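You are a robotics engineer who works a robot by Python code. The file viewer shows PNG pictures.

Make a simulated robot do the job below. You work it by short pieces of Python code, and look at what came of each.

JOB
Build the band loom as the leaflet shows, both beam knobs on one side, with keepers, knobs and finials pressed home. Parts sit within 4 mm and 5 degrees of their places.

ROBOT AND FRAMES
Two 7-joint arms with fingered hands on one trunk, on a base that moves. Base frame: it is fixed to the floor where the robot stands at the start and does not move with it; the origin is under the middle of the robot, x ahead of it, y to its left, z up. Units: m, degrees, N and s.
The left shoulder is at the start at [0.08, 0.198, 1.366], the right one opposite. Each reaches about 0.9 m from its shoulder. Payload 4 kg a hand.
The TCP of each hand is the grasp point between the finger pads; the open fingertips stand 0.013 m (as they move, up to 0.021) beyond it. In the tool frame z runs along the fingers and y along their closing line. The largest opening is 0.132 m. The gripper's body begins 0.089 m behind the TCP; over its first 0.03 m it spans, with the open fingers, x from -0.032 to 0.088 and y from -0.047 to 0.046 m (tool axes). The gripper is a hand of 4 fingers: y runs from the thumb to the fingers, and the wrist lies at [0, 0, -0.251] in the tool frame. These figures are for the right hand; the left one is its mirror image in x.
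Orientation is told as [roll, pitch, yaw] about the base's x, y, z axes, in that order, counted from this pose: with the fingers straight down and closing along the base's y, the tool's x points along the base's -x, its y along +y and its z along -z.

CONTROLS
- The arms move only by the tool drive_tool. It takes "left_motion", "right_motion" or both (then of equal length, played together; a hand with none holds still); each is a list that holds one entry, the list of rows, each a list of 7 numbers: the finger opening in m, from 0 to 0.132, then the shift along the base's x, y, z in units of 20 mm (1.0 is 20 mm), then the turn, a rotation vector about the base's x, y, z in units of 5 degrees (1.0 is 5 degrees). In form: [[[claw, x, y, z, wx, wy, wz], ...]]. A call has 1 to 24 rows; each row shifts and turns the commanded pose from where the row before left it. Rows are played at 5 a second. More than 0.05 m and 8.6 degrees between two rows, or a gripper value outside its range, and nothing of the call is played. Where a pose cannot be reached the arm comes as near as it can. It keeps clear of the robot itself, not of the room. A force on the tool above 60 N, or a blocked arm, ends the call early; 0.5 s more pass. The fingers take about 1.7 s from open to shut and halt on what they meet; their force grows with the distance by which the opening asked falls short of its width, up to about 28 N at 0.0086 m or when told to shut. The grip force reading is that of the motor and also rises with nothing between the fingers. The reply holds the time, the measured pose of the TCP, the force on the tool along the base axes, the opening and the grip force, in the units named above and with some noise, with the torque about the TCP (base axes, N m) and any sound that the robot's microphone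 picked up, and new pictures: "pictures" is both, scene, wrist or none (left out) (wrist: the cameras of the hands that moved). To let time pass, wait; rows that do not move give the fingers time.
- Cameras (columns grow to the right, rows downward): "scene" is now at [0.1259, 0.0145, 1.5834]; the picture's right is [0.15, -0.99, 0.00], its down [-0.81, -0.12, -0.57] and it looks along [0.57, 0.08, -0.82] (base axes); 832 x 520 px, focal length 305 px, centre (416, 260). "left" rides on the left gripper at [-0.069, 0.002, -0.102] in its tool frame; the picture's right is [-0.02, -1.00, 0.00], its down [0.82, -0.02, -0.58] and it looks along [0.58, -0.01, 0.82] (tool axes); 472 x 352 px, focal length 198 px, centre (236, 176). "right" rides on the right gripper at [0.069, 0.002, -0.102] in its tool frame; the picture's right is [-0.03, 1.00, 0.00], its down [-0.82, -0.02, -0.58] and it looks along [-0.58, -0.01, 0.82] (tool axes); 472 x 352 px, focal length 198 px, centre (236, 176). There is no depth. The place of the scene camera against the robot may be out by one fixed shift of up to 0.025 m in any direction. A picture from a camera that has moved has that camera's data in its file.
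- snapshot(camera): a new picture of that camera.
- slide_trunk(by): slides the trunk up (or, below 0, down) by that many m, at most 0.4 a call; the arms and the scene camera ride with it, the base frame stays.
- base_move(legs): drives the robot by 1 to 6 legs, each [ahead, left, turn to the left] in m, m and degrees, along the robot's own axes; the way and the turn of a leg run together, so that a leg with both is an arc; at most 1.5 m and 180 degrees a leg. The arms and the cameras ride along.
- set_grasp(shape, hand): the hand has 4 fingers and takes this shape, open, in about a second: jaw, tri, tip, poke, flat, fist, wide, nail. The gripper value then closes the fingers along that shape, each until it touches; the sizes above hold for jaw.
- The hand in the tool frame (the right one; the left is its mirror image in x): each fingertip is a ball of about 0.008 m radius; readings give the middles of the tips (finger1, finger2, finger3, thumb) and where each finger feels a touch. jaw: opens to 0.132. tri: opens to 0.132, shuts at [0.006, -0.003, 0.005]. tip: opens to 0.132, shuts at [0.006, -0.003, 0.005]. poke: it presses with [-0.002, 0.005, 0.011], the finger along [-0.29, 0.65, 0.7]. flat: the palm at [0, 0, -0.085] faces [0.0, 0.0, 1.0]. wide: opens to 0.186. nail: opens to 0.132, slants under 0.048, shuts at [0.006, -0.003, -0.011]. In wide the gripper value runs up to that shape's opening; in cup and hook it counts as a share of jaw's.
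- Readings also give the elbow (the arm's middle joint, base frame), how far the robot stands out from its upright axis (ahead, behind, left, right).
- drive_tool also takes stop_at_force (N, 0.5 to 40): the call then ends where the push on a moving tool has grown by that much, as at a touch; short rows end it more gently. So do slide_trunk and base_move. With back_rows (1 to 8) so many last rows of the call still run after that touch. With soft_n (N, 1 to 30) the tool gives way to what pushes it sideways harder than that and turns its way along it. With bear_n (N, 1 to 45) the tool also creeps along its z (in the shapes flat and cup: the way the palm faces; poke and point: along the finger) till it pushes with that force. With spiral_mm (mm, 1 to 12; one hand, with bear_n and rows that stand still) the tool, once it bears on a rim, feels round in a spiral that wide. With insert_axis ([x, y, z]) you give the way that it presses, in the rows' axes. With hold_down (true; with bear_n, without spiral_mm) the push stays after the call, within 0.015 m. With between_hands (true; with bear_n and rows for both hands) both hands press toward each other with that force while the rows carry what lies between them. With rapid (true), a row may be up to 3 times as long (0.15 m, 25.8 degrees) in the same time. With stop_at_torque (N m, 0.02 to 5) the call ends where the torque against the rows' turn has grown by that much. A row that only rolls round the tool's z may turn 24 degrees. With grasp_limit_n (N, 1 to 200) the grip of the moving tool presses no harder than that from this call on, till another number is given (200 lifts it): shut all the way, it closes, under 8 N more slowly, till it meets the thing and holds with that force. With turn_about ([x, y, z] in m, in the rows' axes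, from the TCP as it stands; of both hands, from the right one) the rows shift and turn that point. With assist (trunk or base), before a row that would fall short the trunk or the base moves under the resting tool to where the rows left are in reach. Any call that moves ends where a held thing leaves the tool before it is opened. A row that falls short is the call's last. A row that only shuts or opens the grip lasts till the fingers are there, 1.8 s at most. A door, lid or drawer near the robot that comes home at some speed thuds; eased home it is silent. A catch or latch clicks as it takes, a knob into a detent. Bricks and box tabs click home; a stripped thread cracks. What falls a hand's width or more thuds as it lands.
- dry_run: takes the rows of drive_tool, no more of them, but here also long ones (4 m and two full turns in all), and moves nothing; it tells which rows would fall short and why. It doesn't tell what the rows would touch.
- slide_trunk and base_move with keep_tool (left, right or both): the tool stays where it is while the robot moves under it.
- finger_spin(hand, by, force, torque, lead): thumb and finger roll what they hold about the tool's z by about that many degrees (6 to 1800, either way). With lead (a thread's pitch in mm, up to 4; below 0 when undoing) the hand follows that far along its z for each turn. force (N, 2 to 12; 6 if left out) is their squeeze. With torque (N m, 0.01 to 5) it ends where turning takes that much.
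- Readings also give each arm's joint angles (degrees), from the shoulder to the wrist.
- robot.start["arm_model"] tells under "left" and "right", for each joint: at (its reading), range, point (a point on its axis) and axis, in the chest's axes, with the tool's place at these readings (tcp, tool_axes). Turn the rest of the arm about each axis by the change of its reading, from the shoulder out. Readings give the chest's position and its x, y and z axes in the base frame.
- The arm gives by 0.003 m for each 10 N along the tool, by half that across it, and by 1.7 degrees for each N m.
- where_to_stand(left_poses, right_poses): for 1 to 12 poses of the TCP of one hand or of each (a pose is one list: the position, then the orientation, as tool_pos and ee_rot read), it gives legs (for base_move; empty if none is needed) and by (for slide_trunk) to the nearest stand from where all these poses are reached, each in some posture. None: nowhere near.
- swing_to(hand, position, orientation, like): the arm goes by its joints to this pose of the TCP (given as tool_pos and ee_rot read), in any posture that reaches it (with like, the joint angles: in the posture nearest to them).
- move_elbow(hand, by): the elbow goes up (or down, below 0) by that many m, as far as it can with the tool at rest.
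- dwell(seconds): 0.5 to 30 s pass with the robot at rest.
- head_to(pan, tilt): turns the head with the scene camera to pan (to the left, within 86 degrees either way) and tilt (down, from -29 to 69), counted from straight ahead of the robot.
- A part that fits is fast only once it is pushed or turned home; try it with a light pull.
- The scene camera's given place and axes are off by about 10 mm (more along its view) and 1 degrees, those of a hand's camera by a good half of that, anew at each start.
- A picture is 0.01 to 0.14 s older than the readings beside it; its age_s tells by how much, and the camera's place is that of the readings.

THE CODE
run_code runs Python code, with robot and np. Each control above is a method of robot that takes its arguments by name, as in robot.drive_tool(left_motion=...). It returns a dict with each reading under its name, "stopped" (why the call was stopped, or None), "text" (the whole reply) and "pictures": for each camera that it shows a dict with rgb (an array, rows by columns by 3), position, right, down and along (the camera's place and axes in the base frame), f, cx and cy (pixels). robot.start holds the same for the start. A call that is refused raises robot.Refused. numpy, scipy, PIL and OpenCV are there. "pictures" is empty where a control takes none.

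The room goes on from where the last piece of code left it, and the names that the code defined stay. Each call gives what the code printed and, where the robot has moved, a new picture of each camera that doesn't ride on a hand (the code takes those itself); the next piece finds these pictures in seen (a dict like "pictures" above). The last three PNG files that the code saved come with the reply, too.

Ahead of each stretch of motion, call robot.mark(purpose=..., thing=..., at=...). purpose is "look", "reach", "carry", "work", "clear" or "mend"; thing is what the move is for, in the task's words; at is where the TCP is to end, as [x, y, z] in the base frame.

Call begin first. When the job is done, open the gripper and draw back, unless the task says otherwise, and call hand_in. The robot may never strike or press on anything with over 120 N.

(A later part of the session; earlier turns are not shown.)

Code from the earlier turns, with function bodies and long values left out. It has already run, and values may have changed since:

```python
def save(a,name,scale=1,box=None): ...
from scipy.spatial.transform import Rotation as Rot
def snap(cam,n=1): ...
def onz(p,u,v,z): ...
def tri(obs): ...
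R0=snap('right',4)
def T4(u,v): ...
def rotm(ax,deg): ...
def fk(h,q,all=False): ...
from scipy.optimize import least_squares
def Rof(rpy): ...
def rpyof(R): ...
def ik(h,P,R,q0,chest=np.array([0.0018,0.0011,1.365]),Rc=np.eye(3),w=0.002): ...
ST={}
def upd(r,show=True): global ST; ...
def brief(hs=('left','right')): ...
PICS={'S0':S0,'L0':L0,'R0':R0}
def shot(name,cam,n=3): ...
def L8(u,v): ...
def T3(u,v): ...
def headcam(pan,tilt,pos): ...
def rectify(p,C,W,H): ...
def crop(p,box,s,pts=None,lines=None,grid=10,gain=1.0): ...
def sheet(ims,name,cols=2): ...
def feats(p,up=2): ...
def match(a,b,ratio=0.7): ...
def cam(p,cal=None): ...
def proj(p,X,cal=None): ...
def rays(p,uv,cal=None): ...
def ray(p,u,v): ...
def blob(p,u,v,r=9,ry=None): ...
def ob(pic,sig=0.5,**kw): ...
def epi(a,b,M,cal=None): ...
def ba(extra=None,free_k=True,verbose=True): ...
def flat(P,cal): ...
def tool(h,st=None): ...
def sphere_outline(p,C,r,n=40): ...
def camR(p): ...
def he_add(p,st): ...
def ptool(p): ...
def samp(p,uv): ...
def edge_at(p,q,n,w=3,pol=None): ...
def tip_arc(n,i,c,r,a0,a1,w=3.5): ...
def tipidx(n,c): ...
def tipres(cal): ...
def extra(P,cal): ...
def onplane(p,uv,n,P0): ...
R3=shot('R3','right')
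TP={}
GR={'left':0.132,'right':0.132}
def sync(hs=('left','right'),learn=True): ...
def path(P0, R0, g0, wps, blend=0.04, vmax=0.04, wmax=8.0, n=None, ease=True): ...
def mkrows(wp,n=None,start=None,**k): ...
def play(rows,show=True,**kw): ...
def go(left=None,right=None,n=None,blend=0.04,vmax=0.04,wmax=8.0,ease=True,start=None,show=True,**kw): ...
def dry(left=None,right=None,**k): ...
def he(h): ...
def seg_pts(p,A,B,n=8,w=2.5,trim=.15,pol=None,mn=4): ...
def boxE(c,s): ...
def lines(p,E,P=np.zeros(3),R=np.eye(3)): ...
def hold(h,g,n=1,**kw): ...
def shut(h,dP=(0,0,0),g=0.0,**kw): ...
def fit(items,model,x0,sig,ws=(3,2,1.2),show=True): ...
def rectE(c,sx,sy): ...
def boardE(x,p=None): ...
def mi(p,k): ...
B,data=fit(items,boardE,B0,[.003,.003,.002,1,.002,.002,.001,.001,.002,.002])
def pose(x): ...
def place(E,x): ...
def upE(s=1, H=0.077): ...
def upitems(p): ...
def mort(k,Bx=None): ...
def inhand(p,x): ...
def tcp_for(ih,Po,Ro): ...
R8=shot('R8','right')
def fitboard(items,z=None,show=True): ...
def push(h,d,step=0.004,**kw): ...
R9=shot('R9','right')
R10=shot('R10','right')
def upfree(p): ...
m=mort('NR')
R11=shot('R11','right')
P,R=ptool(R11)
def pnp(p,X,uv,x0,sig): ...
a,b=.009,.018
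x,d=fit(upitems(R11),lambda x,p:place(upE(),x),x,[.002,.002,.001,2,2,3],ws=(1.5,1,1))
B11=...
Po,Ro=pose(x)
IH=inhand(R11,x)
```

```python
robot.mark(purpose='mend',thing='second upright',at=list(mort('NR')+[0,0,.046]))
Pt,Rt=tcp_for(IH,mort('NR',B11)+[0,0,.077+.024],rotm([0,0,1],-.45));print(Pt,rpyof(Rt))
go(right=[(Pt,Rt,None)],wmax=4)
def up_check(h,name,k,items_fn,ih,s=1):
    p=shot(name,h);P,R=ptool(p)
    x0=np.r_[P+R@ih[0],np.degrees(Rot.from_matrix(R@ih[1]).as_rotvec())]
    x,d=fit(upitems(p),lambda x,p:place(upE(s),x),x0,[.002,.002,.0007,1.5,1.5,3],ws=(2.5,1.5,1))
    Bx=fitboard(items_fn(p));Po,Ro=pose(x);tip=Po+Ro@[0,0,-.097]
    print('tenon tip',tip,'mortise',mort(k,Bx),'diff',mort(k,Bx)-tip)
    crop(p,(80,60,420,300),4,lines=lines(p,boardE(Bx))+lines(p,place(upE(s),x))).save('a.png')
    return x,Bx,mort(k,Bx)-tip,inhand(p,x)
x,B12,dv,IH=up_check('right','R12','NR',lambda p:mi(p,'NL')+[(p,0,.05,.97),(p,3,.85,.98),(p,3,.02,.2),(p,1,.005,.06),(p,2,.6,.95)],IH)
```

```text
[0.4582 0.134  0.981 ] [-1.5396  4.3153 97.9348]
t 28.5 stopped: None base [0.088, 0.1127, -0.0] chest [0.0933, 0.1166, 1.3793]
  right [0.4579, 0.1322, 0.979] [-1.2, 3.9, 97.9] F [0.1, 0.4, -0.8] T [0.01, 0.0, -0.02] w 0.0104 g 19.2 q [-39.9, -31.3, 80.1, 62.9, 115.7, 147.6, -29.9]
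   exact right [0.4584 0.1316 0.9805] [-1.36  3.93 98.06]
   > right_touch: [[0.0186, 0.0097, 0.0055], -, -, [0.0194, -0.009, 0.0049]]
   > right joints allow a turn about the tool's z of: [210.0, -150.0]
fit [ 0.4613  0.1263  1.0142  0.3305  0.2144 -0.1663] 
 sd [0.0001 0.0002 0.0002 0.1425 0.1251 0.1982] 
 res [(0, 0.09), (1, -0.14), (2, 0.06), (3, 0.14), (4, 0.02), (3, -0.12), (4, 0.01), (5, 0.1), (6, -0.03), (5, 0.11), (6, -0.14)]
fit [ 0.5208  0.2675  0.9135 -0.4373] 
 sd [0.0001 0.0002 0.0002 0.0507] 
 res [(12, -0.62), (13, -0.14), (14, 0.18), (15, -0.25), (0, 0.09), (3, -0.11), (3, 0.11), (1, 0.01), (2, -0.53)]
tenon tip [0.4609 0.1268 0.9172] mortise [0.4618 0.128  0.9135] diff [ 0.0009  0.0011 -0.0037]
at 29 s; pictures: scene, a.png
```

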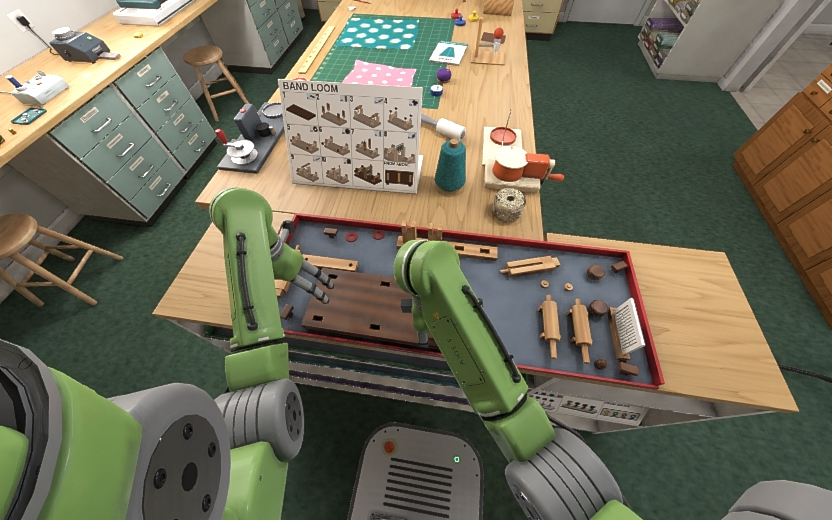

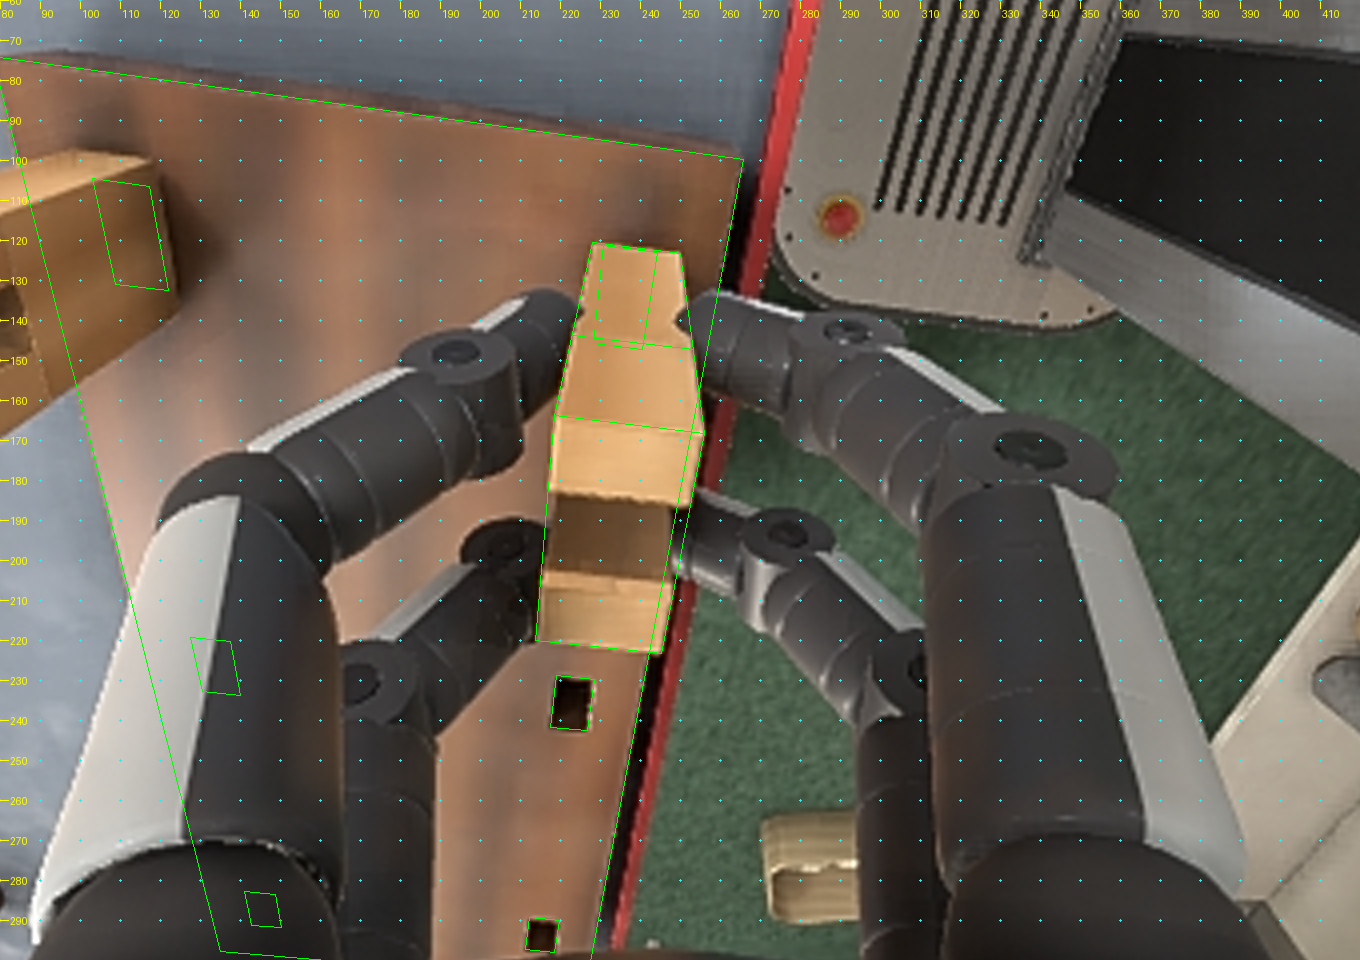

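```python
robot.mark(purpose='carry',thing='second upright',at=list(TP['right'][0]+[dv[0],dv[1],-.024]))
def insert(h,lat,d,F=6,step=0.004,**kw):
    d=np.array(d,float);n=max(1,int(np.ceil(np.linalg.norm(d)/step)));g=GR[h];P0=TP[h][0].copy()
    rows=([[g]+list(np.array(lat)/.02)+[0,0,0]] if np.linalg.norm(lat)>2e-4 else [])+[[g]+list(d/n/.02)+[0,0,0]]*n
    r=play({h:rows},stop_at_force=F,**kw);print('   went',TP[h][0]-P0);return r
r=insert('right',[dv[0],dv[1],0],[0,0,-.028])
R13=shot('R13','right');crop(R13,(80,60,420,300),4,lines=lines(R13,boardE(B))).save('a.png')
```

```text
t 29.9 stopped: stopped in row 4 (right hand): the force on the tool changed by as much as was asked; the commanded pose now lies on the row's line, as far along as the tool got base [0.088, 0.1127, -0.0] chest [0.0935, 0.1166, 1.3793]
  right [0.4582, 0.1338, 0.9755] [-1.3, 4.1, 97.9] F [1.2, -0.2, -0.2] T [-0.04, -0.02, -0.01] w 0.0105 g 24.9 q [-40.3, -30.5, 78.7, 63.1, 116.0, 146.9, -28.9]
   exact right [0.4585 0.1351 0.9742] [-1.39  4.21 98.02]
   > right_touch: [[0.0192, 0.0096, 0.0054], -, -, [0.0196, -0.0092, 0.0053]]
   > right joints allow a turn about the tool's z of: [210.0, -150.0]
   > stopped in row 4 (right hand): the force on the tool changed by as much as was asked; the commanded pose now lies on the row's line, as far along as the tool got
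   went [ 0.0001  0.0035 -0.0063]
at 30 s; pictures: scene, a.png
```

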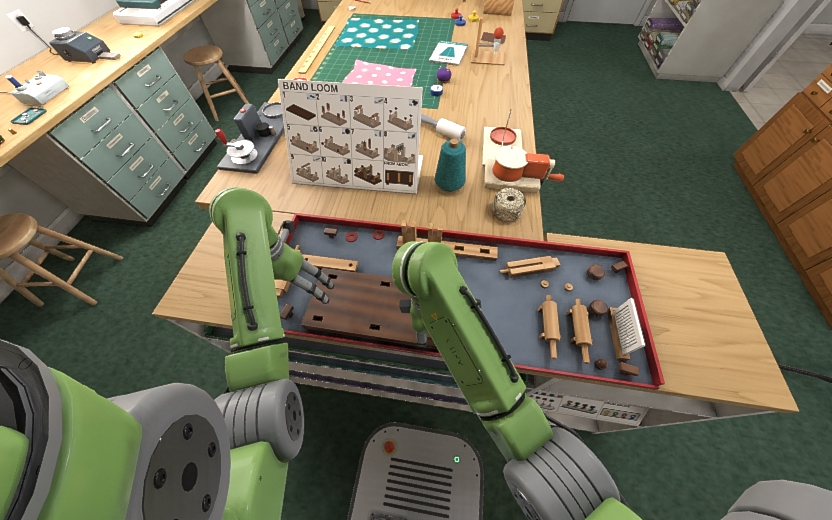

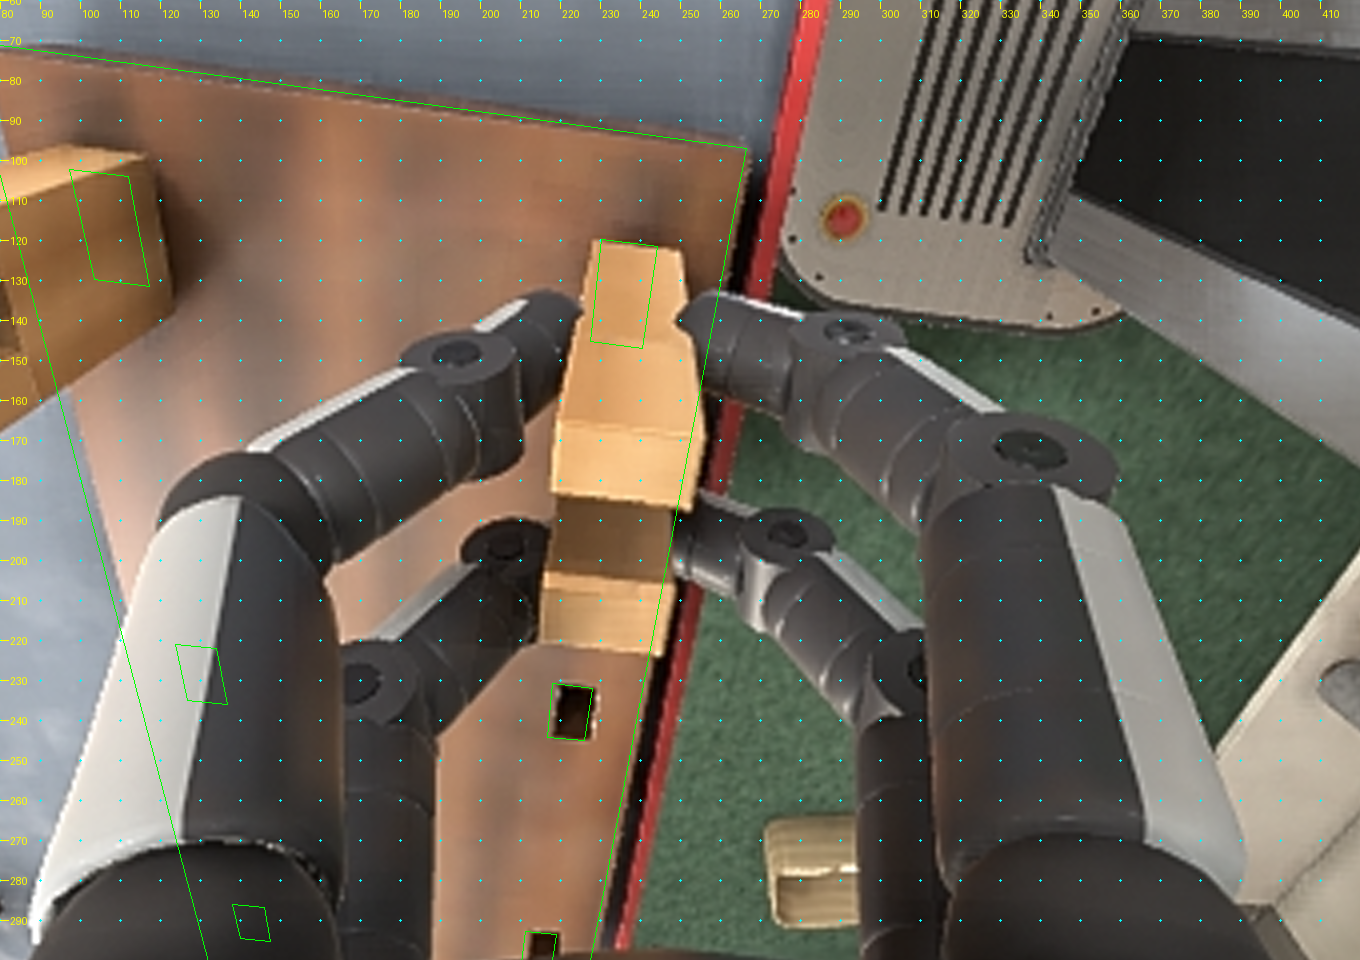

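```python
x,B13,dv,IH=up_check('right','R13','NR',lambda p:mi(p,'NM')+[(p,0,.05,.97),(p,3,.85,.98),(p,3,.2,.6),(p,1,.005,.06)],IH)
S5=shot('S5','scene')
print(x,IH[0])
```

```text
fit [ 0.4611  0.1301  1.0082 -0.408   0.0626 -0.1972] 
 sd [0.0001 0.0002 0.0002 0.1478 0.144  0.1954] 
 res [(0, 0.23), (1, -0.09), (2, 0.14), (3, -0.03), (4, 0.15), (3, -0.22), (4, 0.28), (5, 0.13), (6, -0.14), (5, -0.01), (6, -0.04)]
fit [ 0.5195  0.2688  0.912  -0.4064] 
 sd [0.0002 0.0002 0.0002 0.0718] 
 res [(8, -0.01), (9, 0.03), (10, 0.02), (11, -0.46), (0, 0.04), (3, -0.01), (3, 0.09), (1, -0.12)]
tenon tip [0.461  0.1294 0.9112] mortise [0.4605 0.1292 0.912 ] diff [-0.0005 -0.0002  0.0008]
[ 0.4611  0.1301  1.0082 -0.408   0.0626 -0.1972] [ 0.0078 -0.0027 -0.0334]
at 30 s; pictures: a.png
```

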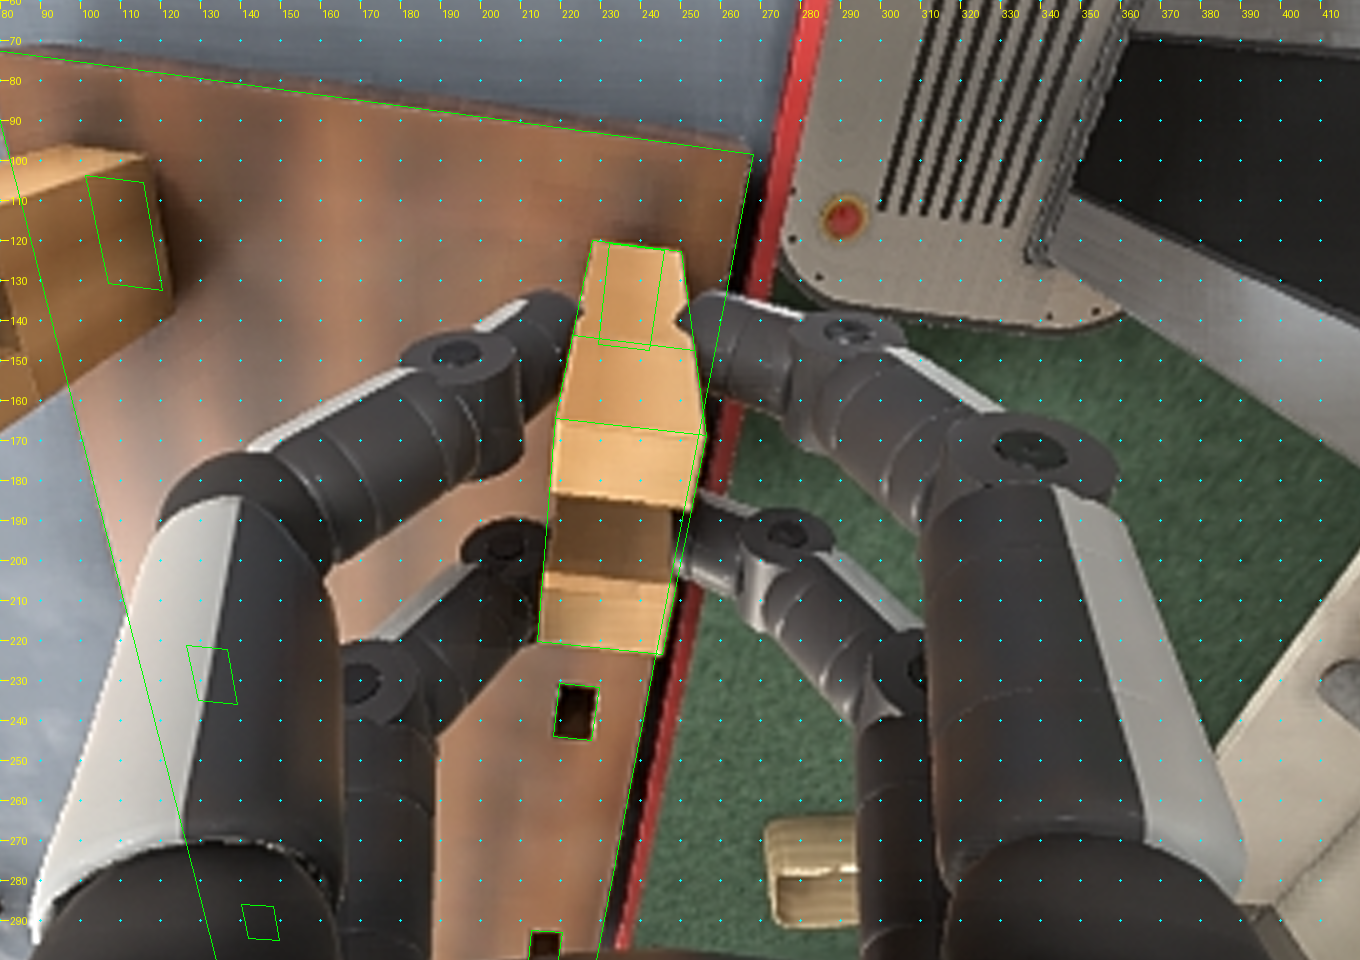

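```python
r=insert('right',[-.0006,-.0005,0.0005],[0,0,-.024],F=5)
x,B13,dv,IH=up_check('right','R14','NR',lambda p:mi(p,'NM')+[(p,0,.05,.97),(p,3,.85,.98),(p,3,.2,.6),(p,1,.005,.06)],IH)
```

```text
t 31.1 stopped: stopped in row 3 (right hand): the force on the tool changed by as much as was asked; the commanded pose now lies on the row's line, as far along as the tool got base [0.088, 0.1127, -0.0] chest [0.0934, 0.1166, 1.3793]
  right [0.4571, 0.1338, 0.9754] [-1.5, 4.2, 97.8] F [0.6, -1.6, -0.9] T [-0.06, 0.0, -0.02] w 0.0105 g 19.5 q [-40.3, -30.7, 78.6, 63.4, 116.1, 146.8, -28.9]
   exact right [0.4582 0.1349 0.9747] [-1.56  4.19 97.93]
   > right_touch: [[0.0192, 0.0107, 0.0049], -, -, [0.0183, -0.0088, 0.0054]]
   > right joints allow a turn about the tool's z of: [210.0, -150.0]
   > stopped in row 3 (right hand): the force on the tool changed by as much as was asked; the commanded pose now lies on the row's line, as far along as the tool got
   went [-0.0003 -0.0002  0.0005]
fit [ 0.4603  0.1298  1.0085 -0.3175 -0.7388 -0.343 ] 
 sd [0.     0.0002 0.0002 0.1458 0.1385 0.1904] 
 res [(0, 0.11), (1, -0.12), (2, 0.09), (3, -0.01), (4, 0.01), (3, -0.15), (4, 0.12), (5, 0.19), (6, -0.15), (5, 0.01), (6, -0.01)]
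fit [ 0.5207  0.269   0.9129 -0.4619] 
 sd [0.0002 0.0002 0.0002 0.0696] 
 res [(8, -0.25), (9, -0.08), (10, -0.0), (11, -0.41), (0, 0.06), (3, -0.13), (3, 0.2), (1, -0.13)]
tenon tip [0.4616 0.1293 0.9115] mortise [0.4616 0.1295 0.9129] diff [0.     0.0002 0.0014]
at 31 s; pictures: scene, a.png
```

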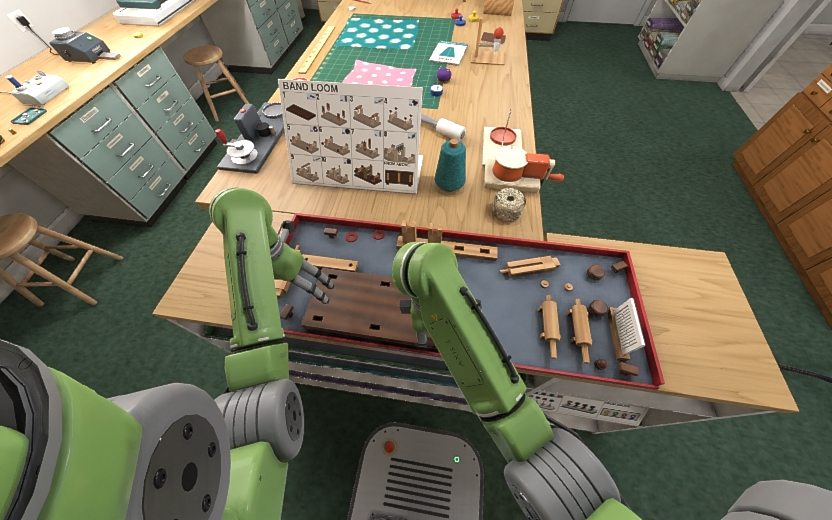

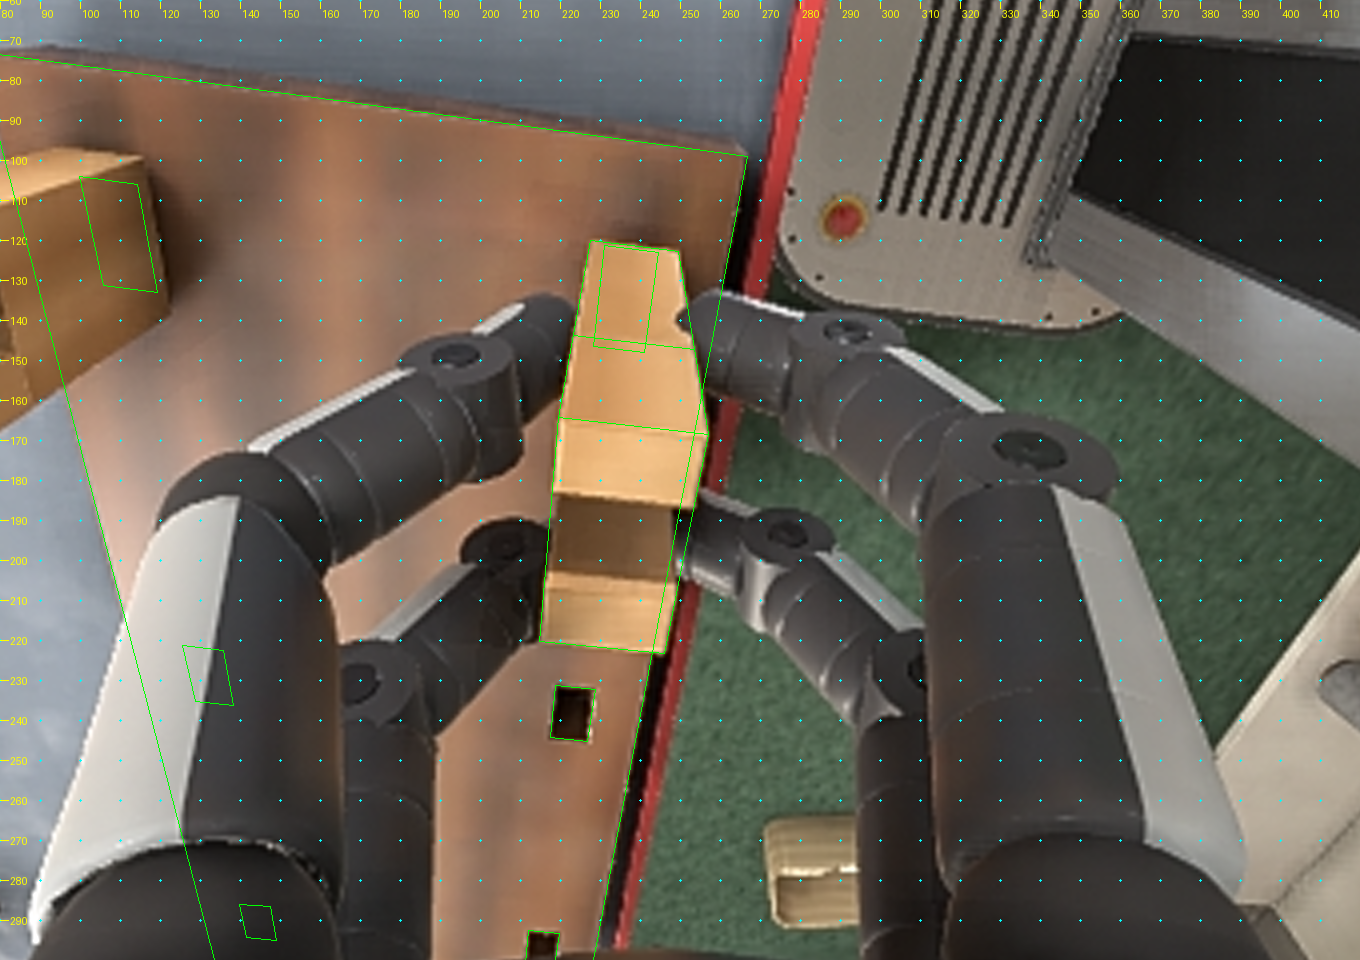

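```python
def up_rel(p,k,items,x0,s=1):
    x,d=fit(upitems(p),lambda x,p:place(upE(s),x),x0,[.002,.002,.001,1.5,1.5,3],ws=(2.5,1.5,1),show=False)
    Bx=fitboard(items,show=False);Po,Ro=pose(x)
    print(x,'shoulder',Po+Ro@[0,0,-.077]-mort(k,Bx),'tip',Po+Ro@[0,0,-.096]-mort(k,Bx),Bx[:4])
up_rel(R9,'FR',mi(R9,'NR')+mi(R9,'FM')+[(R9,0,.03,.97),(R9,1,.005,.07),(R9,1,.45,.9),(R9,3,.8,.98)],[.578,.127,.9915,0,0,-.5])
up_rel(R8,'FR',mi(R8,'NR')+mi(R8,'FL')+[(R8,0,.03,.97),(R8,1,.005,.07),(R8,1,.55,.9),(R8,3,.8,.98)],[.5775,.1267,1.0158,0,0,-.5])
for n in ['R12','R13','R14']:
    p=PICS[n];P,R=ptool(p)
    up_rel(p,'NR',mi(p,'NM')+[(p,0,.05,.97),(p,3,.85,.98),(p,3,.2,.6),(p,1,.005,.06)],np.r_[P+R@IH[0],0,0,-.3])
sheet([crop(PICS[n],(205,85,275,155),10) for n in ['R8','R9','R12','R14']],'a.png')
```

```text
[ 0.5783  0.1263  0.9923  0.4489  0.0432 -0.6921] shoulder [ 0.0003 -0.0005  0.002 ] tip [ 0.0003 -0.0004 -0.017 ] [ 0.5213  0.268   0.9133 -0.5602]
[ 0.5775  0.1267  1.0158  0.4386  0.0193 -0.7402] shoulder [ 0.0001 -0.0001  0.0253] tip [0.0001 0.     0.0063] [ 0.5211  0.268   0.9136 -0.658 ]
[ 0.4613  0.1263  1.0143  0.3247  0.2234 -0.1463] shoulder [-0.0008 -0.0014  0.0235] tip [-0.0008 -0.0013  0.0045] [ 0.5209  0.2676  0.9137 -0.4964]
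[ 0.4611  0.1301  1.0082 -0.4082  0.0618 -0.191 ] shoulder [0.0005 0.0004 0.0191] tip [0.0005 0.0002 0.0001] [ 0.5195  0.2688  0.912  -0.4064]
[ 0.4603  0.1298  1.0085 -0.3237 -0.7384 -0.3373] shoulder [-0.0003 -0.0001  0.0186] tip [-0.     -0.0002 -0.0004] [ 0.5207  0.269   0.9129 -0.4619]
at 31 s; pictures: a.png
```

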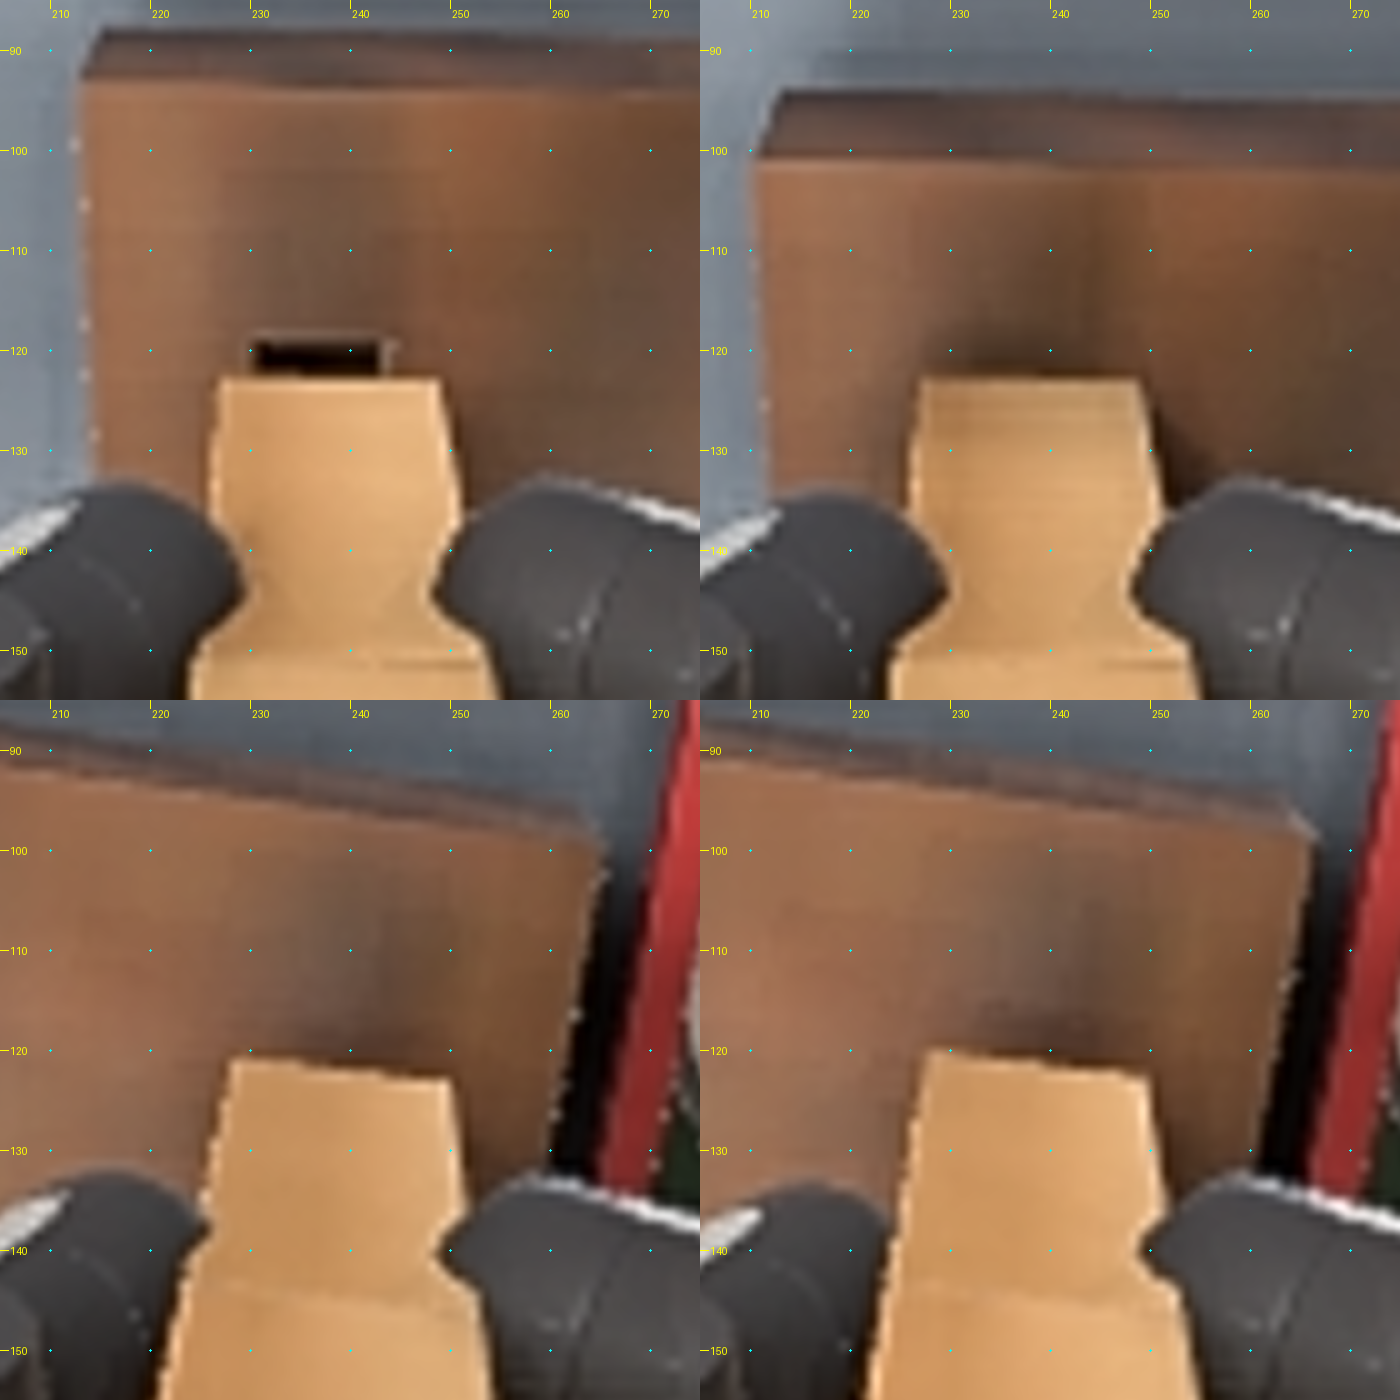

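```python
def wiggle(h,pts,axis=(0,0,-1),bear=3,**kw):
    pts=np.vstack([[0,0,0],np.array(pts,float)])/1000;P0=TP[h][0].copy();z0=np.array(ST[h+'_tool_pos'])
    rows=[[GR[h]]+list(d/.02)+[0,0,0] for d in np.diff(pts,axis=0)]
    r=play({h:rows},bear_n=bear,insert_axis=list(map(float,axis)),**kw);print('   went',TP[h][0]-P0,np.array(ST[h+'_tool_pos'])-z0);return r
r=wiggle('right',[[.7,-.6,0],[.7,-1.3,0],[.7,-2,0],[1.5,-1.5,0],[.7,-1,0],[.7,-.7,0]])
x,B13,dv,IH=up_check('right','R15','NR',lambda p:mi(p,'NM')+[(p,0,.05,.97),(p,3,.85,.98),(p,3,.2,.6),(p,1,.005,.06)],IH)
```

```text
t 32.8 stopped: None base [0.088, 0.1127, -0.0] chest [0.0933, 0.1168, 1.3793]
  right [0.4579, 0.1332, 0.9682] [-1.4, 4.1, 98.0] F [0.5, 0.6, -0.9] T [-0.03, 0.02, 0.02] w 0.0106 g 19.4 q [-40.0, -30.1, 76.7, 64.1, 117.3, 145.4, -27.9]
   exact right [0.4596 0.1344 0.9682] [-1.34  4.11 98.  ]
   > right_touch: [[0.0191, 0.0095, 0.0043], -, -, [0.0174, -0.0087, 0.0053]]
   > right joints allow a turn about the tool's z of: [210.0, -150.0]
   went [ 0.0014 -0.0005 -0.0065] [ 0.0008 -0.0006 -0.0072]
fit [ 0.4621  0.1293  1.0019 -0.0161 -0.142  -0.1226] 
 sd [0.0001 0.0002 0.0002 0.1437 0.1275 0.193 ] 
 res [(0, 0.13), (1, -0.13), (2, 0.03), (3, -0.04), (4, 0.01), (3, -0.01), (4, -0.02), (5, 0.07), (6, -0.07), (5, 0.11), (6, -0.17)]
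fit [ 0.5212  0.2692  0.9135 -0.5201] 
 sd [0.0001 0.0002 0.0002 0.0678] 
 res [(8, -0.24), (9, -0.08), (10, 0.24), (11, -0.29), (0, -0.01), (3, -0.17), (3, 0.06), (1, -0.12)]
tenon tip [0.4624 0.1292 0.9049] mortise [0.4619 0.1297 0.9135] diff [-0.0004  0.0005  0.0086]
at 33 s; pictures: scene, a.png
```

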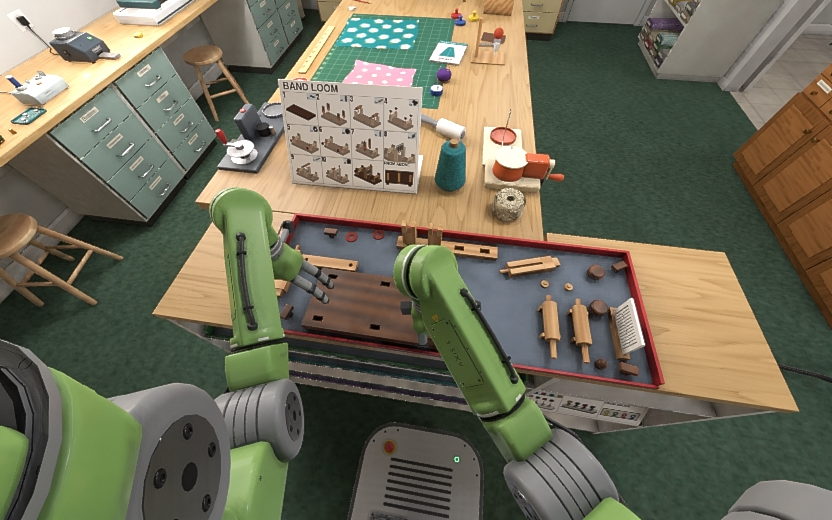

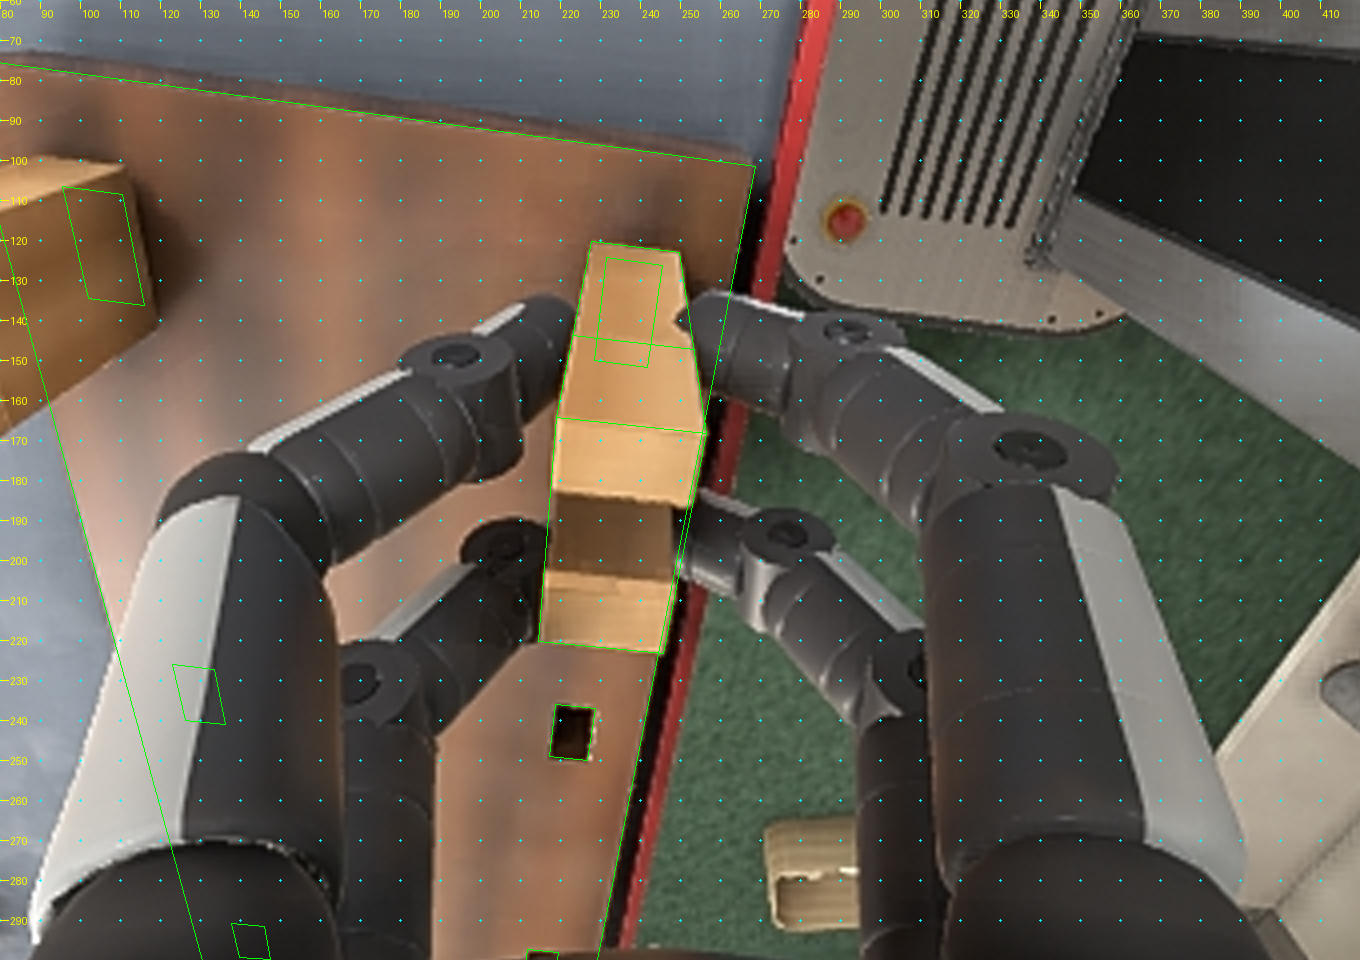

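```python
r=insert('right',[0,0,0],[0,0,-.015],F=6)
x,B13,dv,IH=up_check('right','R16','NR',lambda p:mi(p,'NM')+[(p,0,.05,.97),(p,3,.85,.98),(p,3,.2,.6),(p,1,.005,.06)],IH)
S6=shot('S6','scene')
crop(S6,(495,245,665,390),9).save('b.png')
sheet([crop(R0,(140,210,220,300),9),crop(R3,(0,160,90,300),6)],'c.png')
```

```text
t 34.3 stopped: stopped in row 4 (right hand): the force on the tool changed by as much as was asked; the commanded pose now lies on the row's line, as far along as the tool got base [0.088, 0.1127, -0.0] chest [0.0936, 0.117, 1.3793]
  right [0.458, 0.132, 0.9582] [-1.4, 4.1, 97.9] F [-0.1, -0.8, -0.1] T [0.01, 0.04, -0.01] w 0.011 g 26.2 q [-40.0, -29.5, 74.4, 65.1, 118.6, 143.9, -26.7]
   exact right [0.46   0.1323 0.9599] [-1.4   4.15 97.93]
   > right_touch: [[0.0189, 0.0099, 0.0055], -, -, [0.0181, -0.0099, 0.0052]]
   > right joints allow a turn about the tool's z of: [210.0, -150.0]
   > stopped in row 4 (right hand): the force on the tool changed by as much as was asked; the commanded pose now lies on the row's line, as far along as the tool got
   went [ 0.0004 -0.0022 -0.0083]
fit [ 0.4625  0.1268  0.9939  0.2643 -0.0959 -0.1094] 
 sd [0.0001 0.0002 0.0002 0.1455 0.1277 0.1964] 
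 res [(0, 0.2), (1, -0.13), (2, 0.03), (3, -0.13), (4, 0.01), (3, -0.13), (4, -0.01), (5, -0.01), (6, -0.13), (5, 0.03), (6, -0.23)]
fit [ 0.5214  0.2675  0.9146 -0.5237] 
 sd [0.0002 0.0001 0.0002 0.0667] 
 res [(8, -0.1), (9, -0.1), (10, 0.1), (11, -0.4), (0, 0.14), (3, -0.15), (3, 0.21), (1, -0.05)]
tenon tip [0.4627 0.1272 0.8969] mortise [0.4622 0.128  0.9146] diff [-0.0005  0.0008  0.0177]
at 34 s; pictures: scene, a.png, b.png, c.png
```

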